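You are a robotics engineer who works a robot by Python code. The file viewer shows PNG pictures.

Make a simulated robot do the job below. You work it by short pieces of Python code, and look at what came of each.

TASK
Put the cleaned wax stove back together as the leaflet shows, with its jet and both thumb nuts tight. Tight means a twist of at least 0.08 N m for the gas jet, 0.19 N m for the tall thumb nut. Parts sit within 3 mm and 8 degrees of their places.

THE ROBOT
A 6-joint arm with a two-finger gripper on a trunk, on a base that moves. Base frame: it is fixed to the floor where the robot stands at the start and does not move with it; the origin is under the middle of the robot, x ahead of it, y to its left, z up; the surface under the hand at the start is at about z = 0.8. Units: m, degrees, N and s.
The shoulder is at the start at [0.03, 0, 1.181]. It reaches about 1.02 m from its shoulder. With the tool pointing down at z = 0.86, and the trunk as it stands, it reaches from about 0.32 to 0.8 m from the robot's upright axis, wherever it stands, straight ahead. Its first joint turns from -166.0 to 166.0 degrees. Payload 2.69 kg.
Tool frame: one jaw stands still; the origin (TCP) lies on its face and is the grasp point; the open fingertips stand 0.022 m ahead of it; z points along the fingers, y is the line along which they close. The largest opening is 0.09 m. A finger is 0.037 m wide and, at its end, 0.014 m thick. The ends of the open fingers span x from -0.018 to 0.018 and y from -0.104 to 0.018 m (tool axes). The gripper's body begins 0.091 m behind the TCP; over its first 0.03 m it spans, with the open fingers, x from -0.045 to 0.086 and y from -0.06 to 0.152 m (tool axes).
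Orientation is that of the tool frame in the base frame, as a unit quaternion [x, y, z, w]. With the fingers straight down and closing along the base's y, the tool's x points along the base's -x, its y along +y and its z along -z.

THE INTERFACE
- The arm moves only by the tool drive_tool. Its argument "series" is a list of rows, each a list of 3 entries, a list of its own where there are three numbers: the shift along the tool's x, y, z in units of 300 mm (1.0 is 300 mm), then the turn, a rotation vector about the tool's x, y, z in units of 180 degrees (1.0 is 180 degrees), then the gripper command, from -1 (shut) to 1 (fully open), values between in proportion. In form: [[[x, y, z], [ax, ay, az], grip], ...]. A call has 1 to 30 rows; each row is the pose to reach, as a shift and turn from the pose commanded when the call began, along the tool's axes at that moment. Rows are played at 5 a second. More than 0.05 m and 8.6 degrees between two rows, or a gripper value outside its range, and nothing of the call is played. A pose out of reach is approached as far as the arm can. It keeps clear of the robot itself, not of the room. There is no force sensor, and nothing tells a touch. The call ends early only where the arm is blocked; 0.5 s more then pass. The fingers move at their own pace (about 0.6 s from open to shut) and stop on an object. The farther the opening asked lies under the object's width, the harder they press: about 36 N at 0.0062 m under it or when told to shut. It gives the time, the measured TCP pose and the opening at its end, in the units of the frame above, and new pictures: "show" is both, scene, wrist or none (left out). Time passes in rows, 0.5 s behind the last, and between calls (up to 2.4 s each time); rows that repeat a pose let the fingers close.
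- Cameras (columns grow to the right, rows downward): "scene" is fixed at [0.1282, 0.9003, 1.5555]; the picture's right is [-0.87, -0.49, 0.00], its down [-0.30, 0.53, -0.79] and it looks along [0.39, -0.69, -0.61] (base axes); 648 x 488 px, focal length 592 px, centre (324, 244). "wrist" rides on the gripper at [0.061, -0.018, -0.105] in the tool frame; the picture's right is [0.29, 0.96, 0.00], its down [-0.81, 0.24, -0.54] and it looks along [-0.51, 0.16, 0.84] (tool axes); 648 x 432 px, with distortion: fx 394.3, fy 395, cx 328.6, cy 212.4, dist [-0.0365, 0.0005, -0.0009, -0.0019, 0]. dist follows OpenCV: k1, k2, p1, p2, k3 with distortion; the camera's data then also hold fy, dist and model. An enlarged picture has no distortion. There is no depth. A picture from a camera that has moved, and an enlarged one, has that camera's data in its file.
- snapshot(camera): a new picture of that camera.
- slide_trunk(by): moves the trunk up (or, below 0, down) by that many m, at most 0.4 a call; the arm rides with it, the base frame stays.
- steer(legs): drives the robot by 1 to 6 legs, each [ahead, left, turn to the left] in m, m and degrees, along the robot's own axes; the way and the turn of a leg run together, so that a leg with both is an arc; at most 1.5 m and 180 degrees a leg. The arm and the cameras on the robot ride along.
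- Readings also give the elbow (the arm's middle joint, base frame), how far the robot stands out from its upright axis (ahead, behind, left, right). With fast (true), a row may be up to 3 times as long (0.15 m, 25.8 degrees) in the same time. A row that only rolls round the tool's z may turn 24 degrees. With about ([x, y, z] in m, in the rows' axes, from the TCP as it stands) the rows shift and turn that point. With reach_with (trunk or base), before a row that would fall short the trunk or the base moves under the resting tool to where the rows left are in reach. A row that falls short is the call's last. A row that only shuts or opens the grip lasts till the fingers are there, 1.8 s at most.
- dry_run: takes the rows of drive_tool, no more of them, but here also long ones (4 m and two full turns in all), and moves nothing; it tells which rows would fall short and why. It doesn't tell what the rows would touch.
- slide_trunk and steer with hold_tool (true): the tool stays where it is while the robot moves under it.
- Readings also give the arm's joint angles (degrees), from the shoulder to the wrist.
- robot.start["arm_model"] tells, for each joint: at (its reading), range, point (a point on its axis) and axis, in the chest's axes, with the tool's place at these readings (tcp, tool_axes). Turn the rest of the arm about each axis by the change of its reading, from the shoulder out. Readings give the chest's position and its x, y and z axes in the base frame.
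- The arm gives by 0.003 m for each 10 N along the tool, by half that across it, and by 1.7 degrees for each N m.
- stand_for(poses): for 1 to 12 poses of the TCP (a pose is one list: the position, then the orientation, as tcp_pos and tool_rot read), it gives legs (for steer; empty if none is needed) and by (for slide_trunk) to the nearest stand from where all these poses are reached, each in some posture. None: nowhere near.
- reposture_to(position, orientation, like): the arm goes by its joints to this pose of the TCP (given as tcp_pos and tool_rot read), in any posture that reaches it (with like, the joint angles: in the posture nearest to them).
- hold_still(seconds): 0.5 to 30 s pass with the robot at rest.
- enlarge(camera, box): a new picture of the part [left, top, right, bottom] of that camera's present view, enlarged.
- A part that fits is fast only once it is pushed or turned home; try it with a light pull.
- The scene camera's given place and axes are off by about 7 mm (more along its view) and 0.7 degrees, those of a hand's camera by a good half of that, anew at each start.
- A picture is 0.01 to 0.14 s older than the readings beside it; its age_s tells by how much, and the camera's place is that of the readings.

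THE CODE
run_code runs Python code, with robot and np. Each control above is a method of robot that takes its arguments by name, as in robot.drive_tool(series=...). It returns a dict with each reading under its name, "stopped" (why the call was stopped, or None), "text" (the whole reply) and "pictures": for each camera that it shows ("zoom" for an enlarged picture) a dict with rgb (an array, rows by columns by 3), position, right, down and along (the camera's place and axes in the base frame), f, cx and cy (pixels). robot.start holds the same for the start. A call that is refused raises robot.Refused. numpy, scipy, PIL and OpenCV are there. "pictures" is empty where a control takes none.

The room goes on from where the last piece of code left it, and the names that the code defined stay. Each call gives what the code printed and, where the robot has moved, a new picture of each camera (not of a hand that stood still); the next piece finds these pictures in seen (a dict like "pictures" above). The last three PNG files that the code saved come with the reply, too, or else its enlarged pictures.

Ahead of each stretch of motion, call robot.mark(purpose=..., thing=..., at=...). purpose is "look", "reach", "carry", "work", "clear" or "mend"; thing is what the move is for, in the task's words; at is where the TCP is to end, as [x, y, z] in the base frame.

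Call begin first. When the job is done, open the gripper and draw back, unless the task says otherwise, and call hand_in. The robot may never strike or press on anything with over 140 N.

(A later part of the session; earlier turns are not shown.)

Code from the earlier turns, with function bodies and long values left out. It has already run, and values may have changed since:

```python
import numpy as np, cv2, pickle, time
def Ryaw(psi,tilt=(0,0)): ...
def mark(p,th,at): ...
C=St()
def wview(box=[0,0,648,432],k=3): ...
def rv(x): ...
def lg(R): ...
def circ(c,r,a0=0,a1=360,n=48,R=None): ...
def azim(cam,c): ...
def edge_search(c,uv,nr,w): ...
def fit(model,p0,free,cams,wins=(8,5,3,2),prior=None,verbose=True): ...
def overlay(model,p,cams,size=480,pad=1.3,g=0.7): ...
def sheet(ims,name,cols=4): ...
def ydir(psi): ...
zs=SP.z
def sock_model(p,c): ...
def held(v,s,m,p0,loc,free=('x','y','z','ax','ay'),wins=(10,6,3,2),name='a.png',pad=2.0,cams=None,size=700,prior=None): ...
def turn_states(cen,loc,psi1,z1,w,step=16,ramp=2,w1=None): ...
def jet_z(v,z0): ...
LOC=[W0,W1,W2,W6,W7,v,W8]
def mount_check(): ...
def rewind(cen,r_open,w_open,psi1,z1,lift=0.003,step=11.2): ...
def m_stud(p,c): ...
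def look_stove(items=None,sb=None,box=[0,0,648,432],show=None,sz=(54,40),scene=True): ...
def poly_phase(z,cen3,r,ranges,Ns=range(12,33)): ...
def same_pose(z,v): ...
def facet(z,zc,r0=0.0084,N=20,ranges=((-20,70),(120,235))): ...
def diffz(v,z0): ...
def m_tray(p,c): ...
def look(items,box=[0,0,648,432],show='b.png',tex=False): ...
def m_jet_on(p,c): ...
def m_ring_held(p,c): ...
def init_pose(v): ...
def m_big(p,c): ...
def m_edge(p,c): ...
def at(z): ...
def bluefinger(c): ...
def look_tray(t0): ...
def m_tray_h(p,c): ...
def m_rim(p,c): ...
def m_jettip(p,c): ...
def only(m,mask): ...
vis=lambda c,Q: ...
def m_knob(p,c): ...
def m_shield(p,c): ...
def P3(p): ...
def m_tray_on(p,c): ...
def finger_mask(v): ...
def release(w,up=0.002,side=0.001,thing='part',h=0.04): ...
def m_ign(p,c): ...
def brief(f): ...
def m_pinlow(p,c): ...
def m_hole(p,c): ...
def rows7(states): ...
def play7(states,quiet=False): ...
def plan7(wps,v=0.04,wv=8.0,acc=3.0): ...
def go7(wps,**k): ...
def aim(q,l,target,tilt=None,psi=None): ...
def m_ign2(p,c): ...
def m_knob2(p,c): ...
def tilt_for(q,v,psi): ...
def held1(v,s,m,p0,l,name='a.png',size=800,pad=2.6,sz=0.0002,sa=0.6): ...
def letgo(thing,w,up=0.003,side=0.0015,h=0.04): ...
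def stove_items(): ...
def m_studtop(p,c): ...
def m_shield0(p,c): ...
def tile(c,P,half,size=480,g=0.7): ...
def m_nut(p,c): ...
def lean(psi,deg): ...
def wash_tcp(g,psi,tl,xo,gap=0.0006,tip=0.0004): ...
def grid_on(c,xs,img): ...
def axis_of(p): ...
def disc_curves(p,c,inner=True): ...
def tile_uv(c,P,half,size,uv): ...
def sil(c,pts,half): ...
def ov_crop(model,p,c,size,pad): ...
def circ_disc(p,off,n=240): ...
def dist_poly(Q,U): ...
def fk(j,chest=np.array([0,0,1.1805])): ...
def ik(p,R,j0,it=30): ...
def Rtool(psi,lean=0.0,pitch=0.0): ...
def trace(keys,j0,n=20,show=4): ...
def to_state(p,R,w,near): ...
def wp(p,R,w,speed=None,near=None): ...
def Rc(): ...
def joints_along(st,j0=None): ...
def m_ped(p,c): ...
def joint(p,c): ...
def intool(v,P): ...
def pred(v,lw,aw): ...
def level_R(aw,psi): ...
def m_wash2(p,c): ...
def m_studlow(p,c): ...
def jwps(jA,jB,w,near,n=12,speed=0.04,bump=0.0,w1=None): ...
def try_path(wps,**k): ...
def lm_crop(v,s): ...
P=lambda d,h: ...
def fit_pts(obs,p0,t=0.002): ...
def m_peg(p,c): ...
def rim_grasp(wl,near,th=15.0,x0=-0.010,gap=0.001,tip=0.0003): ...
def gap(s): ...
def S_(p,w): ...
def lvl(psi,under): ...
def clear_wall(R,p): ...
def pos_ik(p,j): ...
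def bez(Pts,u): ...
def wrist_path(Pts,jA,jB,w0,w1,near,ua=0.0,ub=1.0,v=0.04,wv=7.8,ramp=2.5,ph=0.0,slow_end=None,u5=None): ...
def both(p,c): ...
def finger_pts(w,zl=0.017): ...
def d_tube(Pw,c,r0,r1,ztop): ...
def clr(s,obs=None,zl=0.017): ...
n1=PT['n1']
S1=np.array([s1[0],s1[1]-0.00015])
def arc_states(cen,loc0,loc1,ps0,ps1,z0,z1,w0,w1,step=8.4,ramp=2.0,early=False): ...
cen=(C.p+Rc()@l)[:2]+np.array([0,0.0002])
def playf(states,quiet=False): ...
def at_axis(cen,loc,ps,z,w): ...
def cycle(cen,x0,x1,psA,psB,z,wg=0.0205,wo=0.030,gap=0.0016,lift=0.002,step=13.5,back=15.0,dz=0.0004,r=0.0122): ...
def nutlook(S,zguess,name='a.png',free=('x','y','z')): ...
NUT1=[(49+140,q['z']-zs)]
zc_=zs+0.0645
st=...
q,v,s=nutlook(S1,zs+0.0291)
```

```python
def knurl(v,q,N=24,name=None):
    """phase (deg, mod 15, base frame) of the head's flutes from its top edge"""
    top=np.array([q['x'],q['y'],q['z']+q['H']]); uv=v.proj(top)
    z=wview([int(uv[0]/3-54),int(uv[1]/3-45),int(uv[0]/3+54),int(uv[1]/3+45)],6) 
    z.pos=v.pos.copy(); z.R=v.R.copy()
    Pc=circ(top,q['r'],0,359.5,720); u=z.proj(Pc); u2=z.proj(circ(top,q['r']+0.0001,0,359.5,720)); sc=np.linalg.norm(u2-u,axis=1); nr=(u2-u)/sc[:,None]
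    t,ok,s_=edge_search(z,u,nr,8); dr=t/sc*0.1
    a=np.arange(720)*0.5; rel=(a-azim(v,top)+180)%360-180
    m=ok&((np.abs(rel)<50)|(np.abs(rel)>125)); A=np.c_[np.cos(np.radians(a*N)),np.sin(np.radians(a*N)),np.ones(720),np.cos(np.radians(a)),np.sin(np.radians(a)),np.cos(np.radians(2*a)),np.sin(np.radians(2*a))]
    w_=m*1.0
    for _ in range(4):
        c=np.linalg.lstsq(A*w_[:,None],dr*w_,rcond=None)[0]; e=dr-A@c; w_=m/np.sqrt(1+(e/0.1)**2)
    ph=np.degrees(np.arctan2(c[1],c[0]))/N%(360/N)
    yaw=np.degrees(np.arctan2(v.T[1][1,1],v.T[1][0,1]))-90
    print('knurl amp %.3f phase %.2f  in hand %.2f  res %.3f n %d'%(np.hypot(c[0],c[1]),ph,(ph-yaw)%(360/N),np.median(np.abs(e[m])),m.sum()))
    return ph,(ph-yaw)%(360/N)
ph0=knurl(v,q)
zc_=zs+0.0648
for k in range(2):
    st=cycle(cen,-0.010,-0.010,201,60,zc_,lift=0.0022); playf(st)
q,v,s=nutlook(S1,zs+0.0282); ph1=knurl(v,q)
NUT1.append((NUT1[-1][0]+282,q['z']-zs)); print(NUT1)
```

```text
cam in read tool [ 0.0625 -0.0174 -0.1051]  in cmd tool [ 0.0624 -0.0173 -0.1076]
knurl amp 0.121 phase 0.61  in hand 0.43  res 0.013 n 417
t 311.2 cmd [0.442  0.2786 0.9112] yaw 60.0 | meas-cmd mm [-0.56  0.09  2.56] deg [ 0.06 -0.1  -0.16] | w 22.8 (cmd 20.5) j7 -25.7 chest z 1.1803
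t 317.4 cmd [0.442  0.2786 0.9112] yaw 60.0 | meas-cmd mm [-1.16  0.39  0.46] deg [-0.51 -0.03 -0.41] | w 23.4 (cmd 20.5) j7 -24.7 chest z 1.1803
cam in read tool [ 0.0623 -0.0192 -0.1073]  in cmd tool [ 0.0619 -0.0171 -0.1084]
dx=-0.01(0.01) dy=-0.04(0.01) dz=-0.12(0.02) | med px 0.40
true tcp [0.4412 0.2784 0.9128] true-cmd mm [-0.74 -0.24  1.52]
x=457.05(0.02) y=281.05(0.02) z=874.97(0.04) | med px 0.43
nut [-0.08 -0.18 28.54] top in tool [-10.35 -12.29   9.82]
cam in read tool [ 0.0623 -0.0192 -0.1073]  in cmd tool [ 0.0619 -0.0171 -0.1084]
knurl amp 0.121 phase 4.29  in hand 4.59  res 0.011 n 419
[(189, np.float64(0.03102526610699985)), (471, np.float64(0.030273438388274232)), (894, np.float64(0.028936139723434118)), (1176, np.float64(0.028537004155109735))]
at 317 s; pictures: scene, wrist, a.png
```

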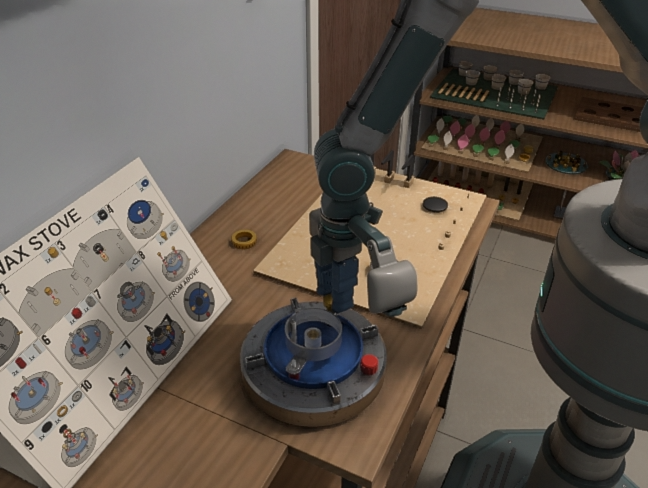

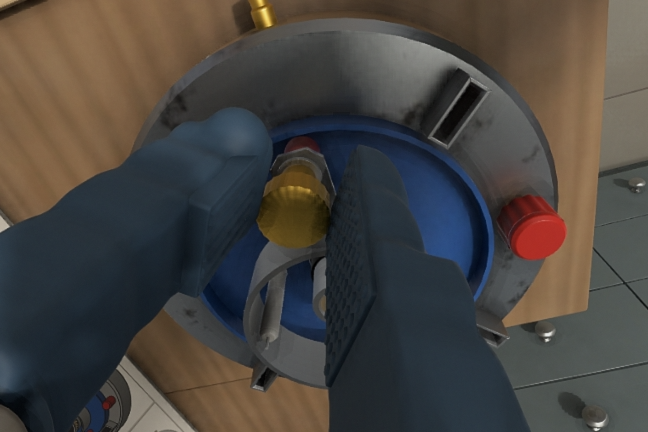

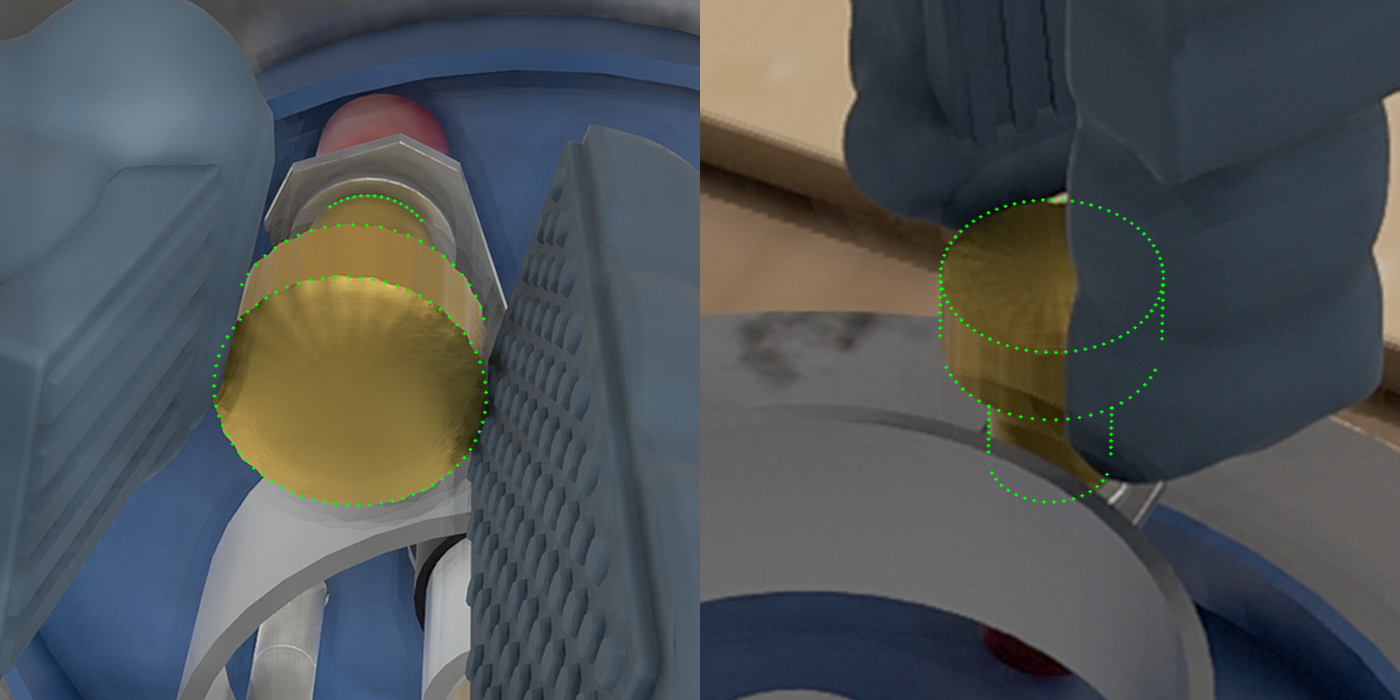

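```python
st=cycle(cen,-0.010,-0.010,201,60,zc_,lift=0.0022); playf(st)
q,v,s=nutlook(S1,zs+0.0280); ph2=knurl(v,q); print('expected',(ph1[1]-141)%15)
NUT1.append((NUT1[-1][0]+141,q['z']-zs)); print(NUT1[-2:])
```

```text
t 323.9 cmd [0.442  0.2786 0.9112] yaw 60.0 | meas-cmd mm [-0.86  0.69  0.56] deg [-0.37  0.18 -0.41] | w 23.4 (cmd 20.5) j7 -25.1 chest z 1.1815
cam in read tool [ 0.0633 -0.0187 -0.1062]  in cmd tool [ 0.0625 -0.0171 -0.1073]
dx=0.28(0.01) dy=0.09(0.01) dz=-0.04(0.02) | med px 0.48
true tcp [0.4414 0.2785 0.9126] true-cmd mm [-0.52 -0.09  1.33]
x=457.02(0.02) y=280.87(0.02) z=874.27(0.04) | med px 0.28
nut [-0.11 -0.36 27.84] top in tool [ -9.97 -12.26  10.27]
cam in read tool [ 0.0633 -0.0187 -0.1062]  in cmd tool [ 0.0625 -0.0171 -0.1073]
knurl amp 0.120 phase 14.65  in hand 0.10  res 0.012 n 418
expected 13.587662321905356
[(1176, np.float64(0.028537004155109735)), (1317, np.float64(0.02783961077152075))]
at 324 s; pictures: scene, wrist, a.png
```

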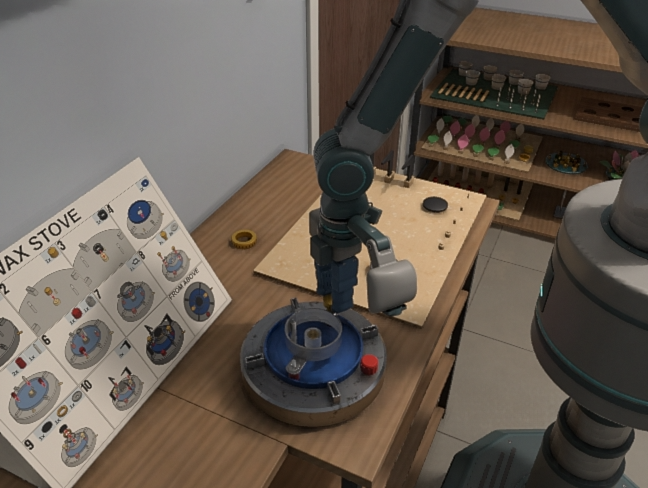

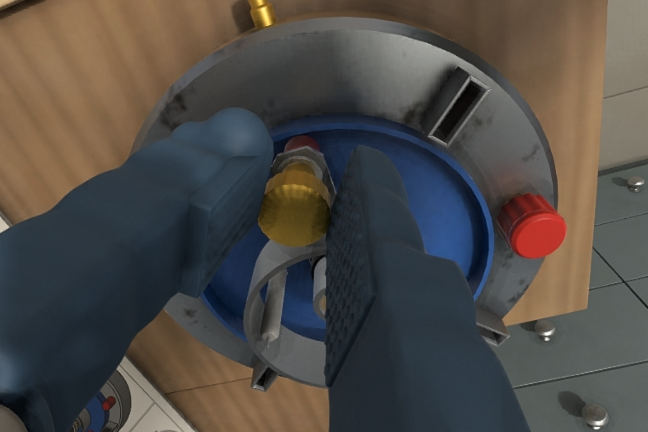

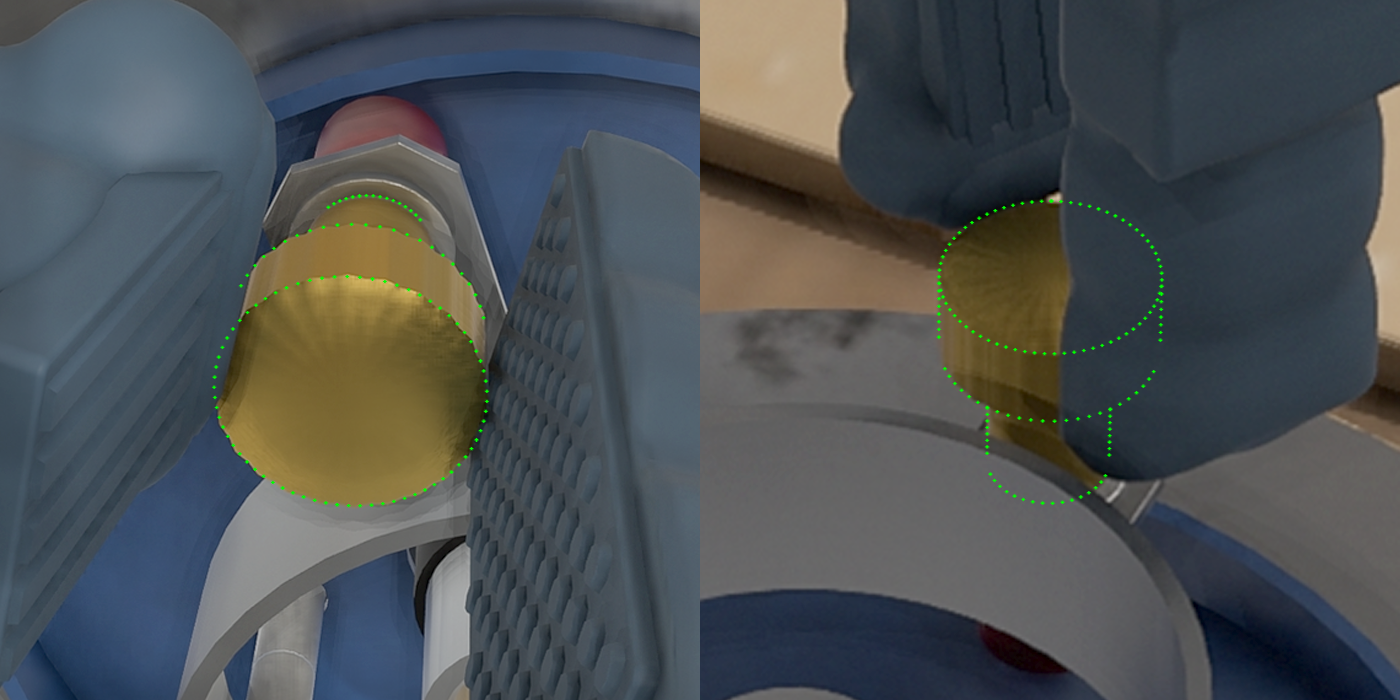

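```python
st=cycle(cen,-0.010,-0.010,201,90,zc_,lift=0.0022,step=11,dz=0.0002); playf(st)
q,v,s=nutlook(S1,zs+0.0276); ph3=knurl(v,q); print('expected in hand',(ph2[1]-141+0.6)%15)
NUT1.append((NUT1[-1][0]+111,q['z']-zs)); print(NUT1[-2:])
```

```text
t 330.1 cmd [0.4453 0.2712 0.9112] yaw 90.0 | meas-cmd mm [-0.22  1.63  1.46] deg [-0.24  0.08  0.  ] | w 22.8 (cmd 20.5) j7 -56.4 chest z 1.1815
cam in read tool [ 0.0626 -0.017  -0.1063]  in cmd tool [ 0.0605 -0.017  -0.108 ]
dx=-0.02(0.01) dy=0.02(0.01) dz=-0.17(0.02) | med px 0.50
true tcp [0.4449 0.2719 0.913 ] true-cmd mm [-0.46  0.72  1.78]
x=457.11(0.02) y=280.80(0.02) z=873.92(0.03) | med px 0.26
nut [-0.02 -0.43 27.49] top in tool [ -8.93 -12.25  11.12]
cam in read tool [ 0.0626 -0.017  -0.1063]  in cmd tool [ 0.0605 -0.017  -0.108 ]
knurl amp 0.119 phase 3.53  in hand 3.60  res 0.016 n 412
expected in hand 9.702951332486151
[(1317, np.float64(0.02783961077152075)), (1428, np.float64(0.027487608520709195))]
at 330 s; pictures: scene, wrist, a.png
```

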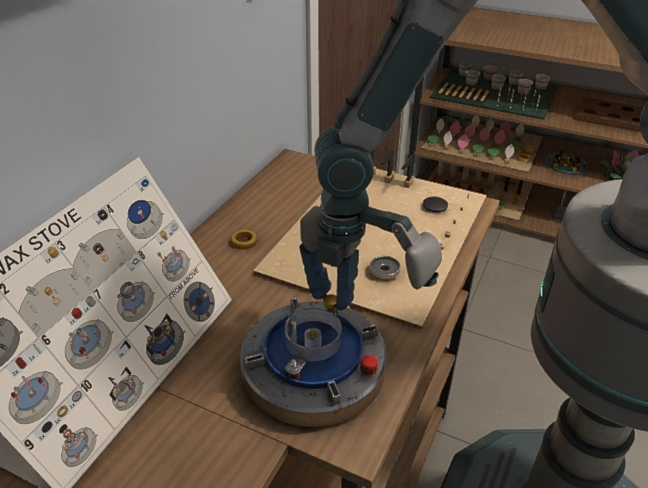

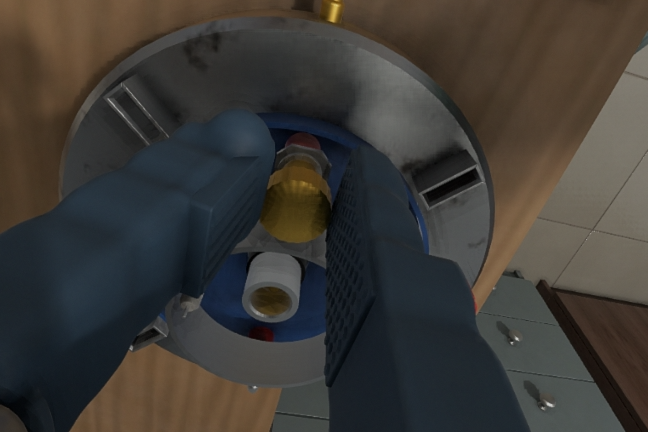

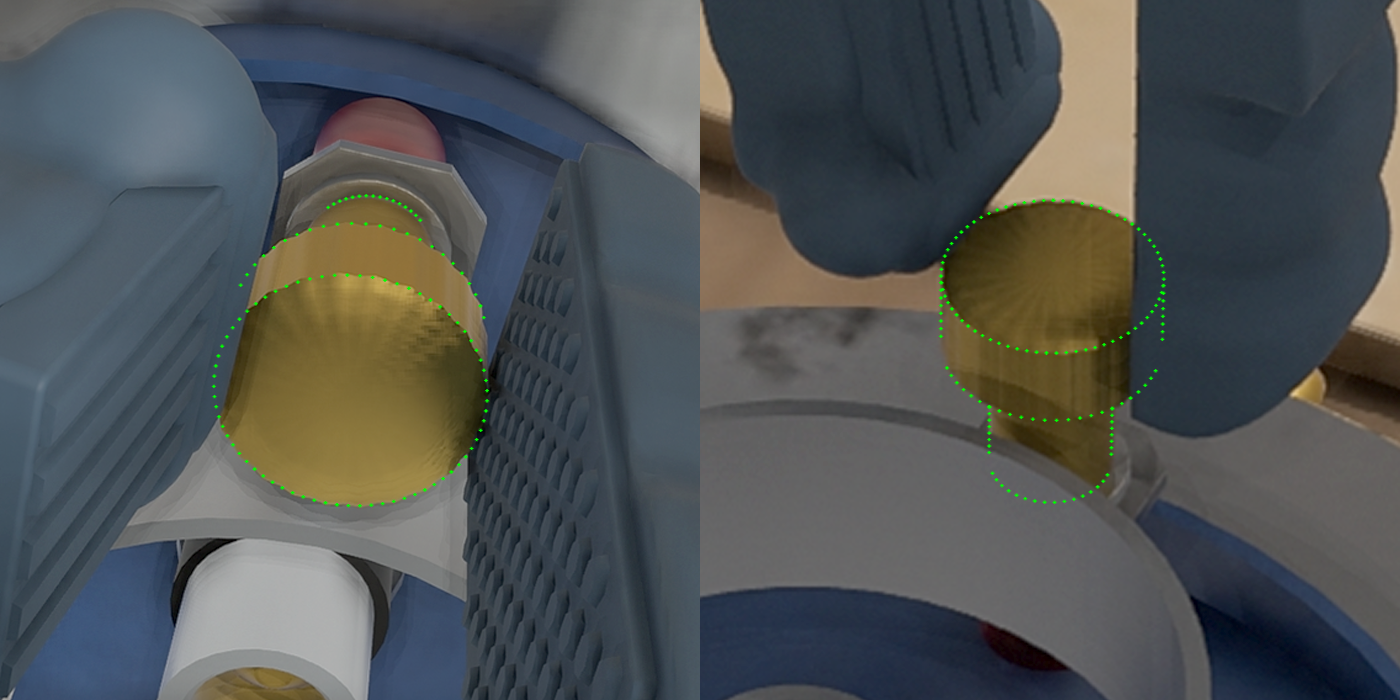

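```python
zl_=zs+0.0588; r_=0.0122
lo=(-0.0095,-r_-0.0015); lg2=(-0.0095,-r_)
S=[at_axis(cen,(-0.0095,-r_-0.0005),C.psi,C.p[2],0.029)]+list(arc_states(cen,lo,lo,C.psi,111,C.p[2],zl_,0.029,0.029,step=7))
S+=[at_axis(cen,(-0.0095,-r_-0.0003),111,zl_,0.025),at_axis(cen,lg2,111,zl_,0.019),at_axis(cen,lg2,111,zl_,0.019)]
S=np.array(S)
print([np.round(clr(np.r_[s_[:3]+[-0.0004,0,0.001],s_[3],max(s_[4],0.0236),0,0],zl=0.0165),1) for s_ in S])
mark('work','thumb nut',S[-1][:3])
play7(S)
q,v,s=nutlook(S1,zs+0.0275); phA=knurl(v,q)
play7(arc_states(cen,lg2,lg2,111,91,zl_,zl_,0.019,0.019,step=5))
q,v,s=nutlook(S1,zs+0.0275); phB=knurl(v,q)
```

```text
[array([11.5, 13.1]), array([12.4, 11.6]), array([13.9,  9.6]), array([15.3,  7.7]), array([16.8,  5.9]), array([17.6,  5.1]), array([16.9,  5.1]), array([16.8,  5.1]), array([16.8,  5.1])]
t 332.6 cmd [0.4495 0.2679 0.9052] yaw 111.0 | meas-cmd mm [-0.94  0.47  1.86] deg [-0.28  0.19  0.19] | w 23.5 (cmd 19.0) j7 -78.2 chest z 1.1815
cam in read tool [ 0.0619 -0.0176 -0.1043]  in cmd tool [ 0.0607 -0.0176 -0.1063]
dx=0.55(0.01) dy=0.60(0.01) dz=-0.24(0.02) | med px 0.48
true tcp [0.4493 0.2686 0.9065] true-cmd mm [-0.2   0.65  1.3 ]
x=457.43(0.02) y=280.92(0.02) z=873.95(0.03) | med px 0.47
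nut [ 0.3  -0.31 27.51] top in tool [ -8.58 -12.04   4.56]
cam in read tool [ 0.0619 -0.0176 -0.1043]  in cmd tool [ 0.0607 -0.0176 -0.1063]
knurl amp 0.120 phase 3.61  in hand 12.35  res 0.015 n 406
t 334.1 cmd [0.4455 0.2715 0.9052] yaw 91.0 | meas-cmd mm [-0.89  1.44  1.56] deg [-0.32 -0.    0.3 ] | w 23.5 (cmd 19.0) j7 -57.5 chest z 1.1815
cam in read tool [ 0.0619 -0.0179 -0.1061]  in cmd tool [ 0.0598 -0.0174 -0.108 ]
dx=0.42(0.01) dy=-0.16(0.01) dz=-0.57(0.02) | med px 0.39
true tcp [0.4452 0.2721 0.9066] true-cmd mm [-0.29  0.6   1.38]
x=457.03(0.02) y=280.88(0.02) z=874.09(0.03) | med px 0.43
nut [-0.1  -0.35 27.66] top in tool [ -8.56 -12.03   4.53]
cam in read tool [ 0.0619 -0.0179 -0.1061]  in cmd tool [ 0.0598 -0.0174 -0.108 ]
knurl amp 0.118 phase 13.81  in hand 12.52  res 0.016 n 416
at 334 s; pictures: scene, wrist, a.png
```

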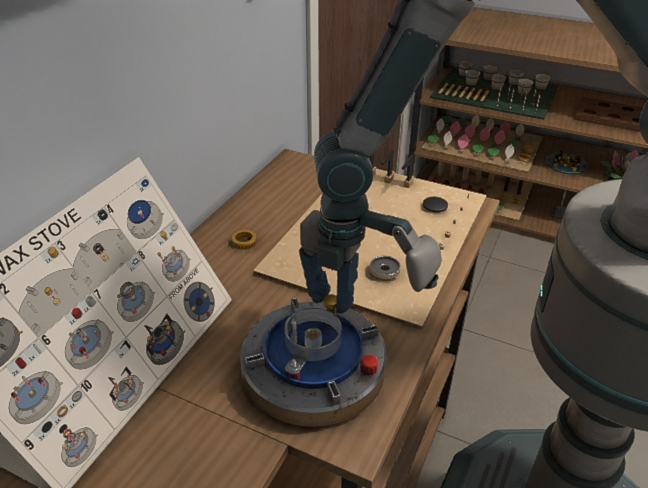

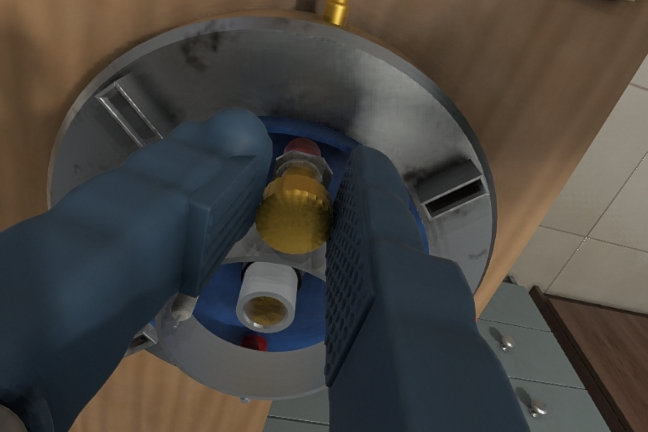

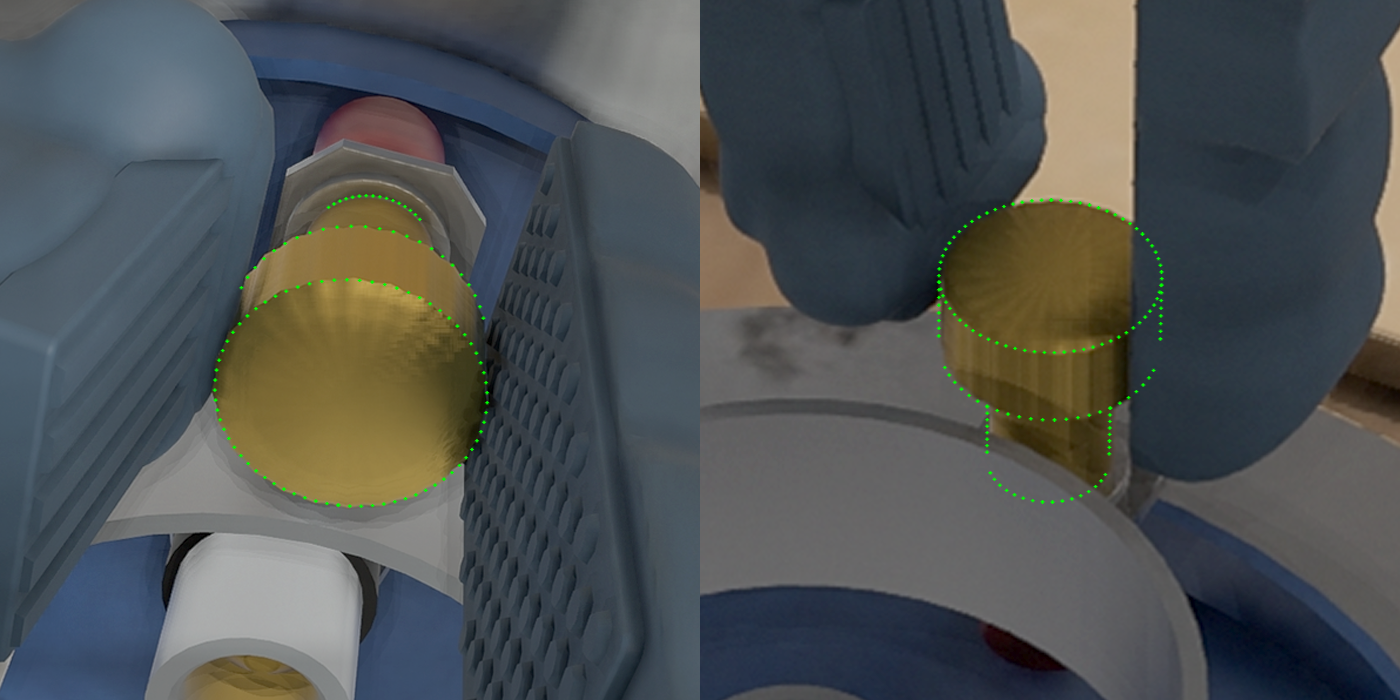

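```python
play7(arc_states(cen,lg2,lg2,91,67,zl_,zl_,0.019,0.019,step=5))
q,v,s=nutlook(S1,zs+0.0275); phC=knurl(v,q)
```

```text
t 335.5 cmd [0.4426 0.2772 0.9052] yaw 67.0 | meas-cmd mm [-0.68  0.9   0.76] deg [-0.29  0.22  0.25] | w 23.5 (cmd 19.0) j7 -32.8 chest z 1.1815
cam in read tool [ 0.0622 -0.0174 -0.1052]  in cmd tool [ 0.0609 -0.0169 -0.1063]
dx=0.34(0.01) dy=0.36(0.01) dz=-0.22(0.02) | med px 0.44
true tcp [0.4422 0.2779 0.9061] true-cmd mm [-0.4   0.71  0.86]
x=456.62(0.02) y=280.85(0.02) z=874.06(0.04) | med px 0.27
nut [-0.51 -0.38 27.62] top in tool [ -8.28 -12.19   4.08]
cam in read tool [ 0.0622 -0.0174 -0.1052]  in cmd tool [ 0.0609 -0.0169 -0.1063]
knurl amp 0.120 phase 5.15  in hand 12.75  res 0.011 n 418
at 335 s; pictures: scene, wrist, a.png
```

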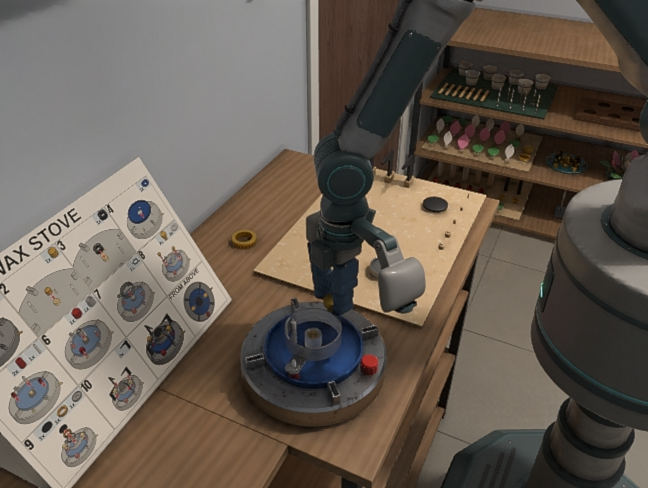

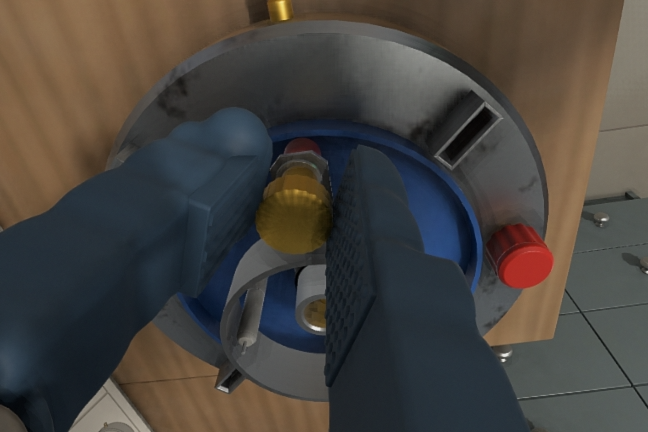

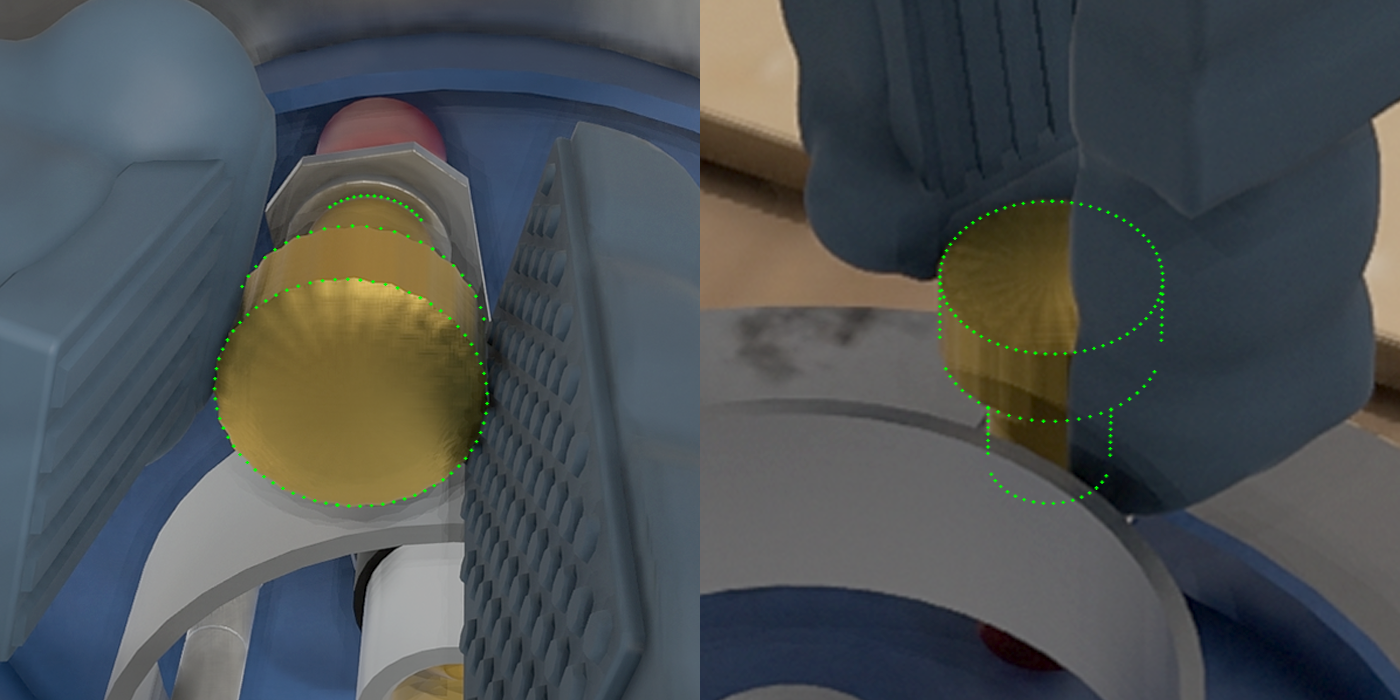

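```python
def regrip_low(cen,x,psA,z,wg,r=0.0122,wo=0.029):
    lo=(x,-r-0.0015); g=(x,-r)
    S=[at_axis(cen,(x,-r-0.0005),C.psi,C.p[2],wo)]+list(arc_states(cen,lo,lo,C.psi,psA,C.p[2],z,wo,wo,step=8.4))
    return np.array(S+[at_axis(cen,(x,-r-0.0003),psA,z,0.025),at_axis(cen,g,psA,z,wg),at_axis(cen,g,psA,z,wg)])
S=regrip_low(cen,-0.0095,111,zl_,0.0202)
mark('work','thumb nut',S[-1][:3])
play7(S)
q,v,s=nutlook(S1,zs+0.0275); phA=knurl(v,q)
play7(arc_states(cen,lg2,lg2,111,89,zl_,zl_,C.w,C.w,step=5))
q,v,s=nutlook(S1,zs+0.0275); phB=knurl(v,q)
```

```text
t 338.4 cmd [0.4495 0.2679 0.9052] yaw 111.0 | meas-cmd mm [-0.04 -0.63  1.96] deg [-0.12  0.22  0.19] | w 23.5 (cmd 20.2) j7 -78.5 chest z 1.1815
cam in read tool [ 0.0602 -0.0176 -0.1056]  in cmd tool [ 0.0606 -0.018  -0.1076]
dx=-0.10(0.01) dy=0.41(0.01) dz=-0.38(0.02) | med px 0.46
true tcp [0.4492 0.2682 0.9069] true-cmd mm [-0.31  0.27  1.64]
x=457.19(0.02) y=281.03(0.02) z=874.00(0.03) | med px 0.46
nut [ 0.06 -0.2  27.56] top in tool [ -9.1  -12.07   4.89]
cam in read tool [ 0.0602 -0.0176 -0.1056]  in cmd tool [ 0.0606 -0.018  -0.1076]
knurl amp 0.120 phase 4.87  in hand 13.71  res 0.017 n 411
t 340.0 cmd [0.4452 0.2719 0.9052] yaw 89.0 | meas-cmd mm [-0.56  0.11  1.56] deg [0.   0.   0.19] | w 23.5 (cmd 20.2) j7 -55.2 chest z 1.1806
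cam in read tool [ 0.0605 -0.0176 -0.1063]  in cmd tool [ 0.0603 -0.0172 -0.1079]
dx=-0.34(0.01) dy=0.36(0.01) dz=-0.53(0.02) | med px 0.51
true tcp [0.4445 0.2725 0.9066] true-cmd mm [-0.69  0.57  1.37]
x=456.83(0.02) y=280.90(0.02) z=874.06(0.03) | med px 0.33
nut [-0.3  -0.33 27.62] top in tool [ -8.63 -12.2    4.65]
cam in read tool [ 0.0605 -0.0176 -0.1063]  in cmd tool [ 0.0603 -0.0172 -0.1079]
knurl amp 0.119 phase 14.68  in hand 0.58  res 0.013 n 417
at 340 s; pictures: scene, wrist, a.png
```

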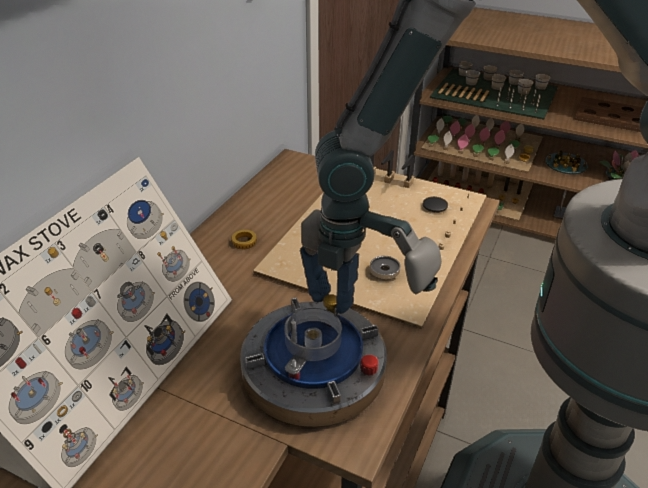

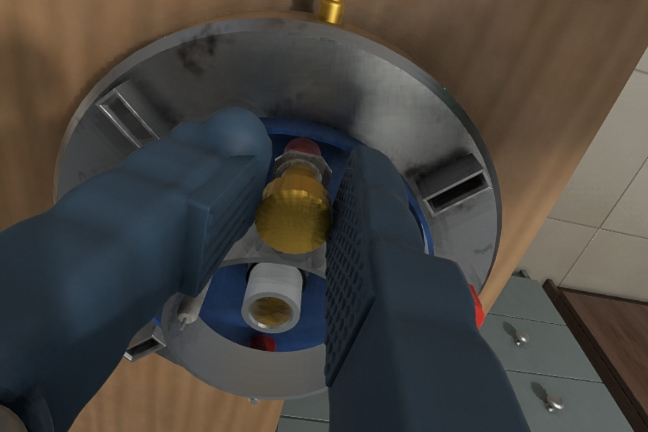

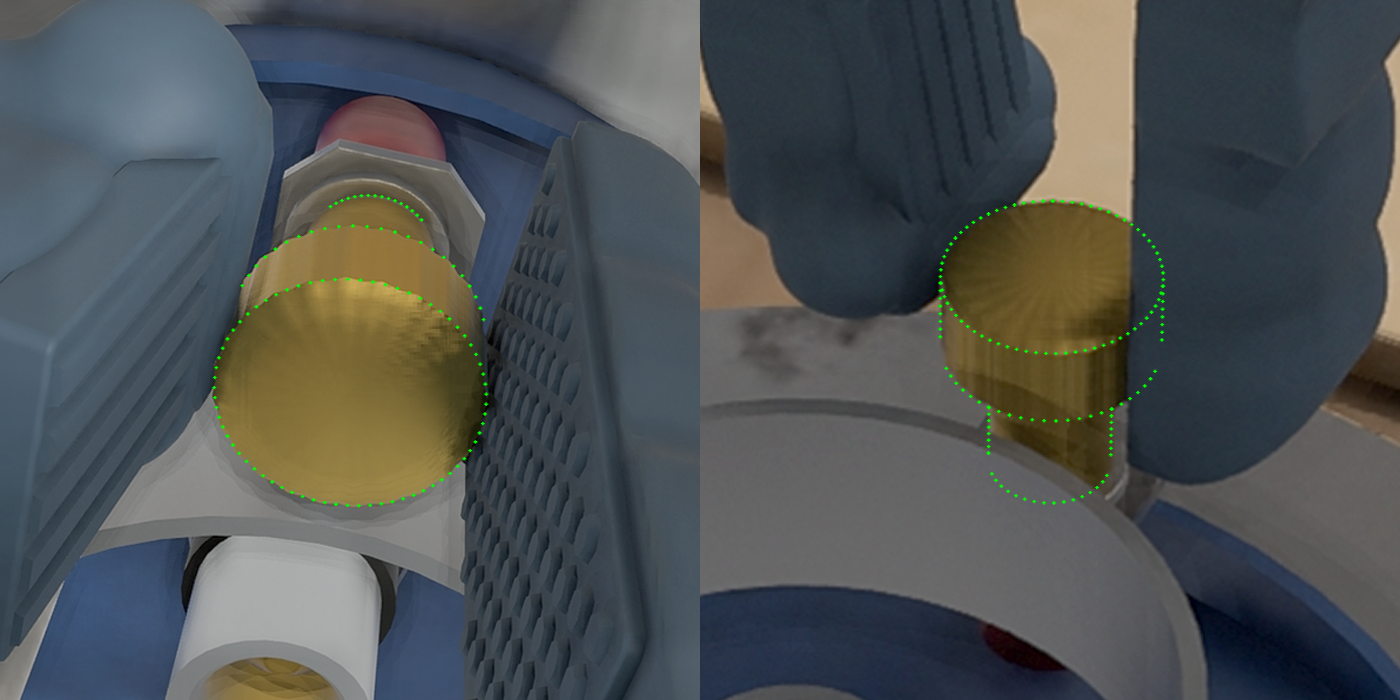

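```python
play7(arc_states(cen,lg2,lg2,89,79,zl_,zl_,C.w,C.w,step=4))
q,v,s=nutlook(S1,zs+0.0275); phC=knurl(v,q)
```

```text
t 341.0 cmd [0.4437 0.2742 0.9052] yaw 79.0 | meas-cmd mm [-0.33  0.52  1.56] deg [-0.16  0.02  0.29] | w 23.5 (cmd 20.2) j7 -45.1 chest z 1.1806
cam in read tool [ 0.0623 -0.0172 -0.1046]  in cmd tool [ 0.0614 -0.0171 -0.1064]
dx=-0.20(0.01) dy=0.80(0.01) dz=-0.49(0.02) | med px 0.41
true tcp [0.443  0.275  0.9062] true-cmd mm [-0.71  0.84  0.94]
x=456.63(0.02) y=280.82(0.02) z=873.96(0.03) | med px 0.29
nut [-0.5  -0.41 27.52] top in tool [ -8.25 -12.28   4.29]
cam in read tool [ 0.0623 -0.0172 -0.1046]  in cmd tool [ 0.0614 -0.0171 -0.1064]
knurl amp 0.120 phase 5.89  in hand 1.60  res 0.010 n 420
at 341 s; pictures: scene, wrist, a.png
```

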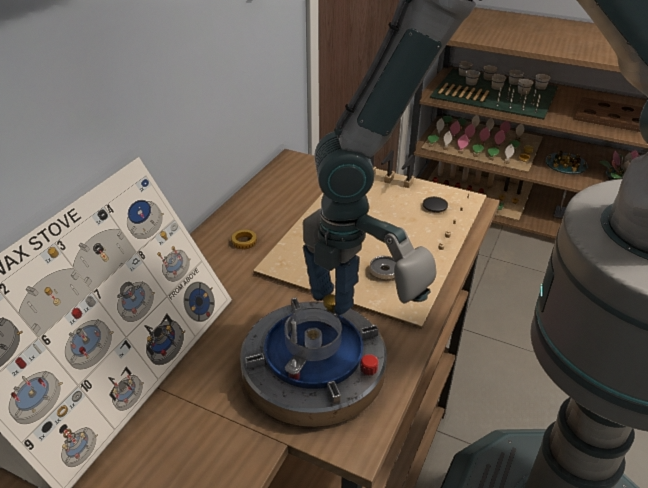

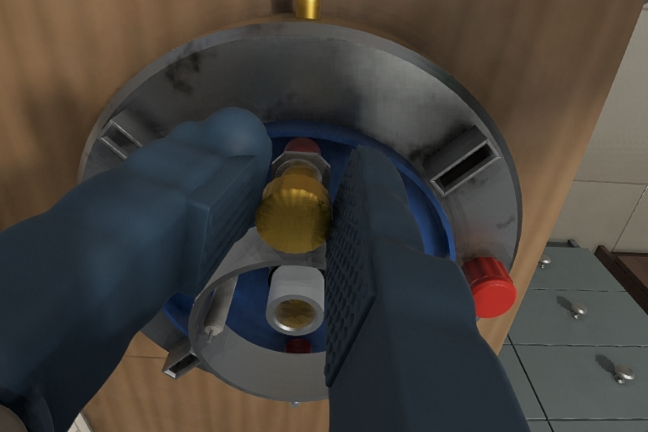

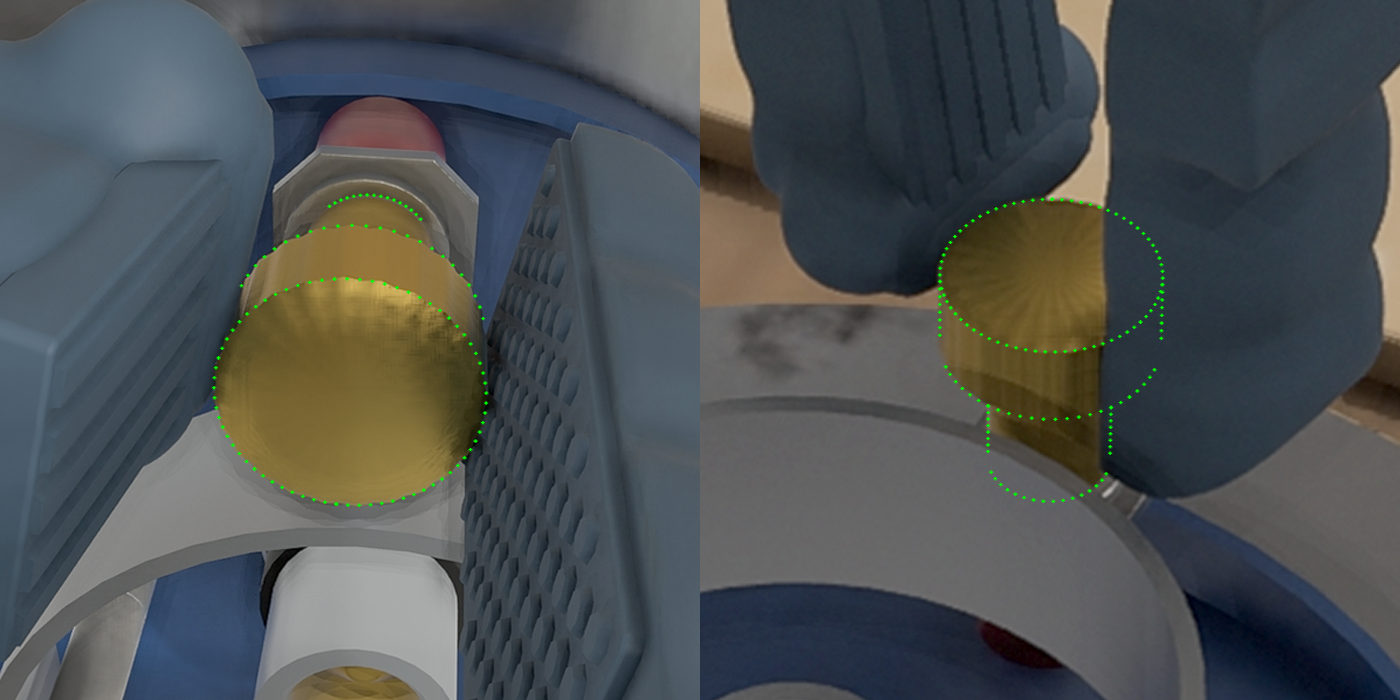

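```python
play7(arc_states(cen,lg2,lg2,79,66,zl_,zl_,C.w,C.w,step=4.5))
q,v,s=nutlook(S1,zs+0.0275); phD=knurl(v,q)
```

```text
t 342.0 cmd [0.4425 0.2775 0.9052] yaw 66.0 | meas-cmd mm [ 0.19  0.74 -0.04] deg [-0.12  0.19  0.33] | w 23.5 (cmd 20.2) j7 -32.4 chest z 1.1806
cam in read tool [ 0.0615 -0.0177 -0.1074]  in cmd tool [ 0.0603 -0.0182 -0.1076]
dx=-0.23(0.01) dy=0.71(0.01) dz=-0.44(0.02) | med px 0.40
true tcp [0.4422 0.2787 0.9061] true-cmd mm [-0.3   1.2   0.89]
x=456.64(0.02) y=280.83(0.02) z=873.98(0.04) | med px 0.42
nut [-0.49 -0.4  27.54] top in tool [ -7.78 -12.36   4.15]
cam in read tool [ 0.0615 -0.0177 -0.1074]  in cmd tool [ 0.0603 -0.0182 -0.1076]
knurl amp 0.122 phase 3.41  in hand 12.05  res 0.011 n 417
at 342 s; pictures: scene, wrist, a.png
```

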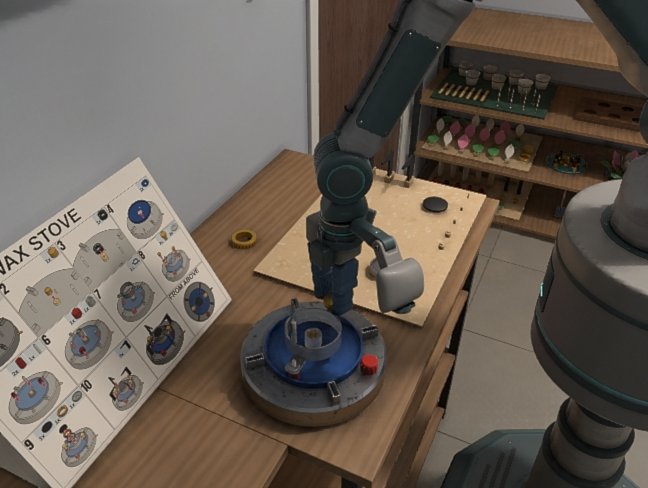

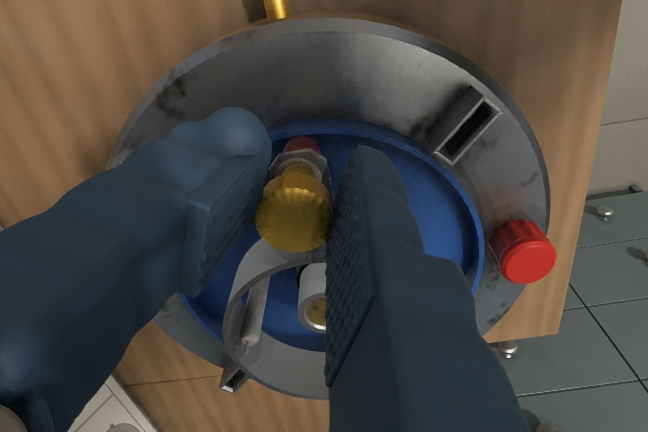

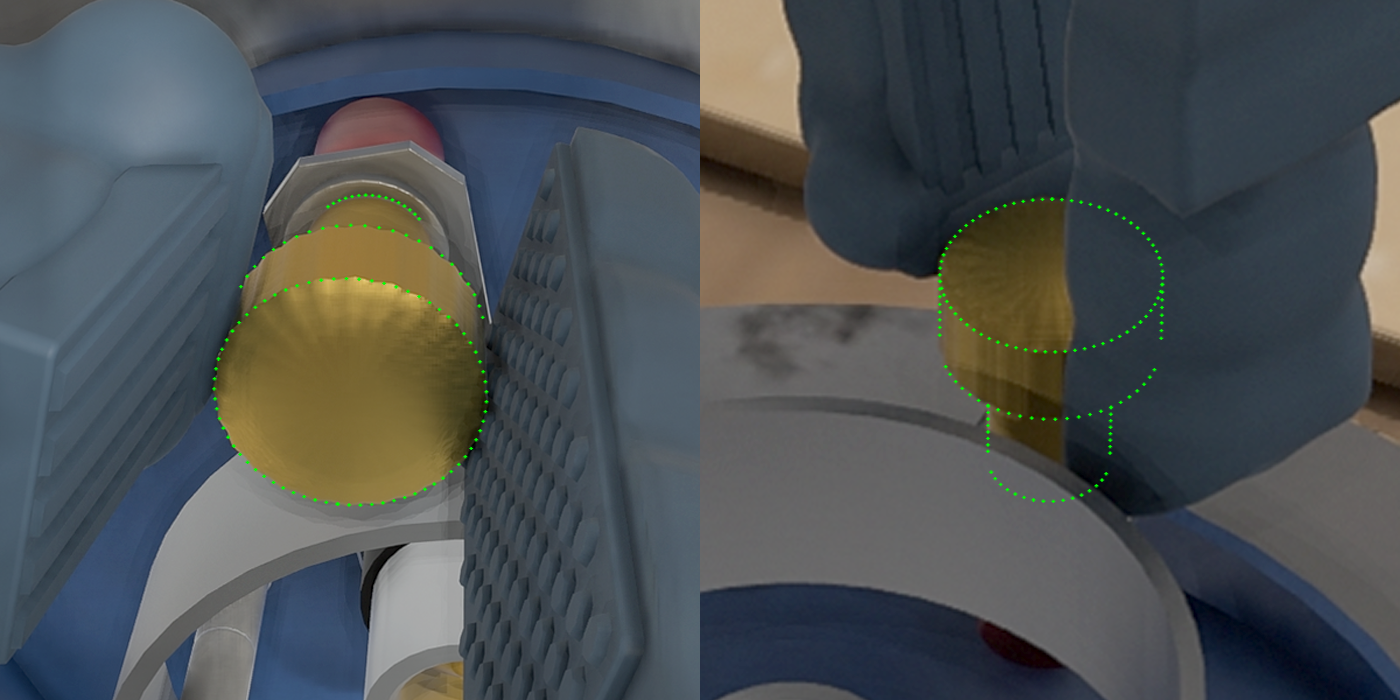

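```python
def pose6(v,items=None):
    items=items or stove_items()
    def mdl(p,c):
        # move the world instead of the camera
        R=rv(np.radians([p['ax'],p['ay'],p['az']])); o=v.T[0]; d=np.array([p['dx'],p['dy'],p['dz']])
        return [ (P_-o-d)@R+o for m_,q_ in items for P_ in m_(q_,c)]
    p=fit(mdl,dict(dx=0,dy=0,dz=0,ax=0,ay=0,az=0),['dx','dy','dz','ax','ay','az'],[v],wins=(5,3,2),verbose=False)
    Rt=rv(np.radians([p['ax'],p['ay'],p['az']]))@v.T[1]
    return np.degrees(lg(Rt@Ryaw(v.cmd[1],v.cmd[2]).T))
try:
    print(len(stove_items()))
    for vv in LOC[-14:]: print('psi %.0f'%vv.cmd[1],'w %.1f'%(vv.m['w']*1000),pose6(vv).round(2),np.degrees(lg(vv.m['R']@Ryaw(vv.cmd[1],vv.cmd[2]).T)).round(2))
except Exception as e: 
    import traceback; traceback.print_exc()
mark('clear','thumb nut',C.p)
play7([np.r_[C.p+ydir(C.psi)*0.0004,C.psi,0.030,0,0]])
v,s=look_stove(show=None,scene=False); print(pose6(v).round(2))
```

```text
3
psi 66 w 23.6 [-0.13  0.34 -0.29] [-0.38  0.16 -0.08]
psi 60 w 23.6 [ 0.02 -0.04 -0.24] [-0.24 -0.27  0.1 ]
psi 60 w 23.2 [ 0.06 -0.08 -0.16] [-0.08 -0.31  0.  ]
psi 60 w 23.6 [0.04 0.16 0.31] [-0.26 -0.02  0.  ]
psi 60 w 23.4 [-0.18  0.23 -0.64] [-0.51 -0.03 -0.41]
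psi 60 w 23.4 [-0.19  0.38 -0.72] [-0.37  0.18 -0.41]
psi 90 w 22.8 [-0.18 -0.19 -0.04] [-0.24  0.08  0.  ]
psi 111 w 23.5 [-0.16 -0.21  0.23] [-0.28  0.19  0.19]
psi 91 w 23.5 [-0.56  0.02  0.35] [-0.32 -0.    0.3 ]
psi 67 w 23.5 [-0.19  0.01  0.42] [-0.29  0.22  0.25]
psi 111 w 23.5 [-0.32  0.    0.11] [-0.12  0.22  0.19]
psi 89 w 23.5 [-0.33 -0.24  0.11] [0.   0.   0.19]
psi 79 w 23.5 [-0.41 -0.25  0.26] [-0.16  0.02  0.29]
psi 66 w 23.5 [-0.02  0.15  0.38] [-0.12  0.19  0.33]
t 342.7 cmd [0.4421 0.2776 0.9052] yaw 66.0 | meas-cmd mm [-0.55  0.68  1.16] deg [ 0.    0.41 -0.34] | w 29.6 (cmd 30.0) j7 -31.9 chest z 1.1806
cam in read tool [ 0.0614 -0.0172 -0.1053]  in cmd tool [ 0.0608 -0.0167 -0.1066]
dx=-0.18(0.01) dy=0.59(0.01) dz=-0.83(0.02) | med px 0.48
true tcp [0.4413 0.2786 0.9058] true-cmd mm [-0.81  1.01  0.53]
[ 0.    0.23 -0.3 ]
at 343 s; pictures: scene, wrist, 2246_zoom.png, 2247_zoom.png, 2248_zoom.png
```

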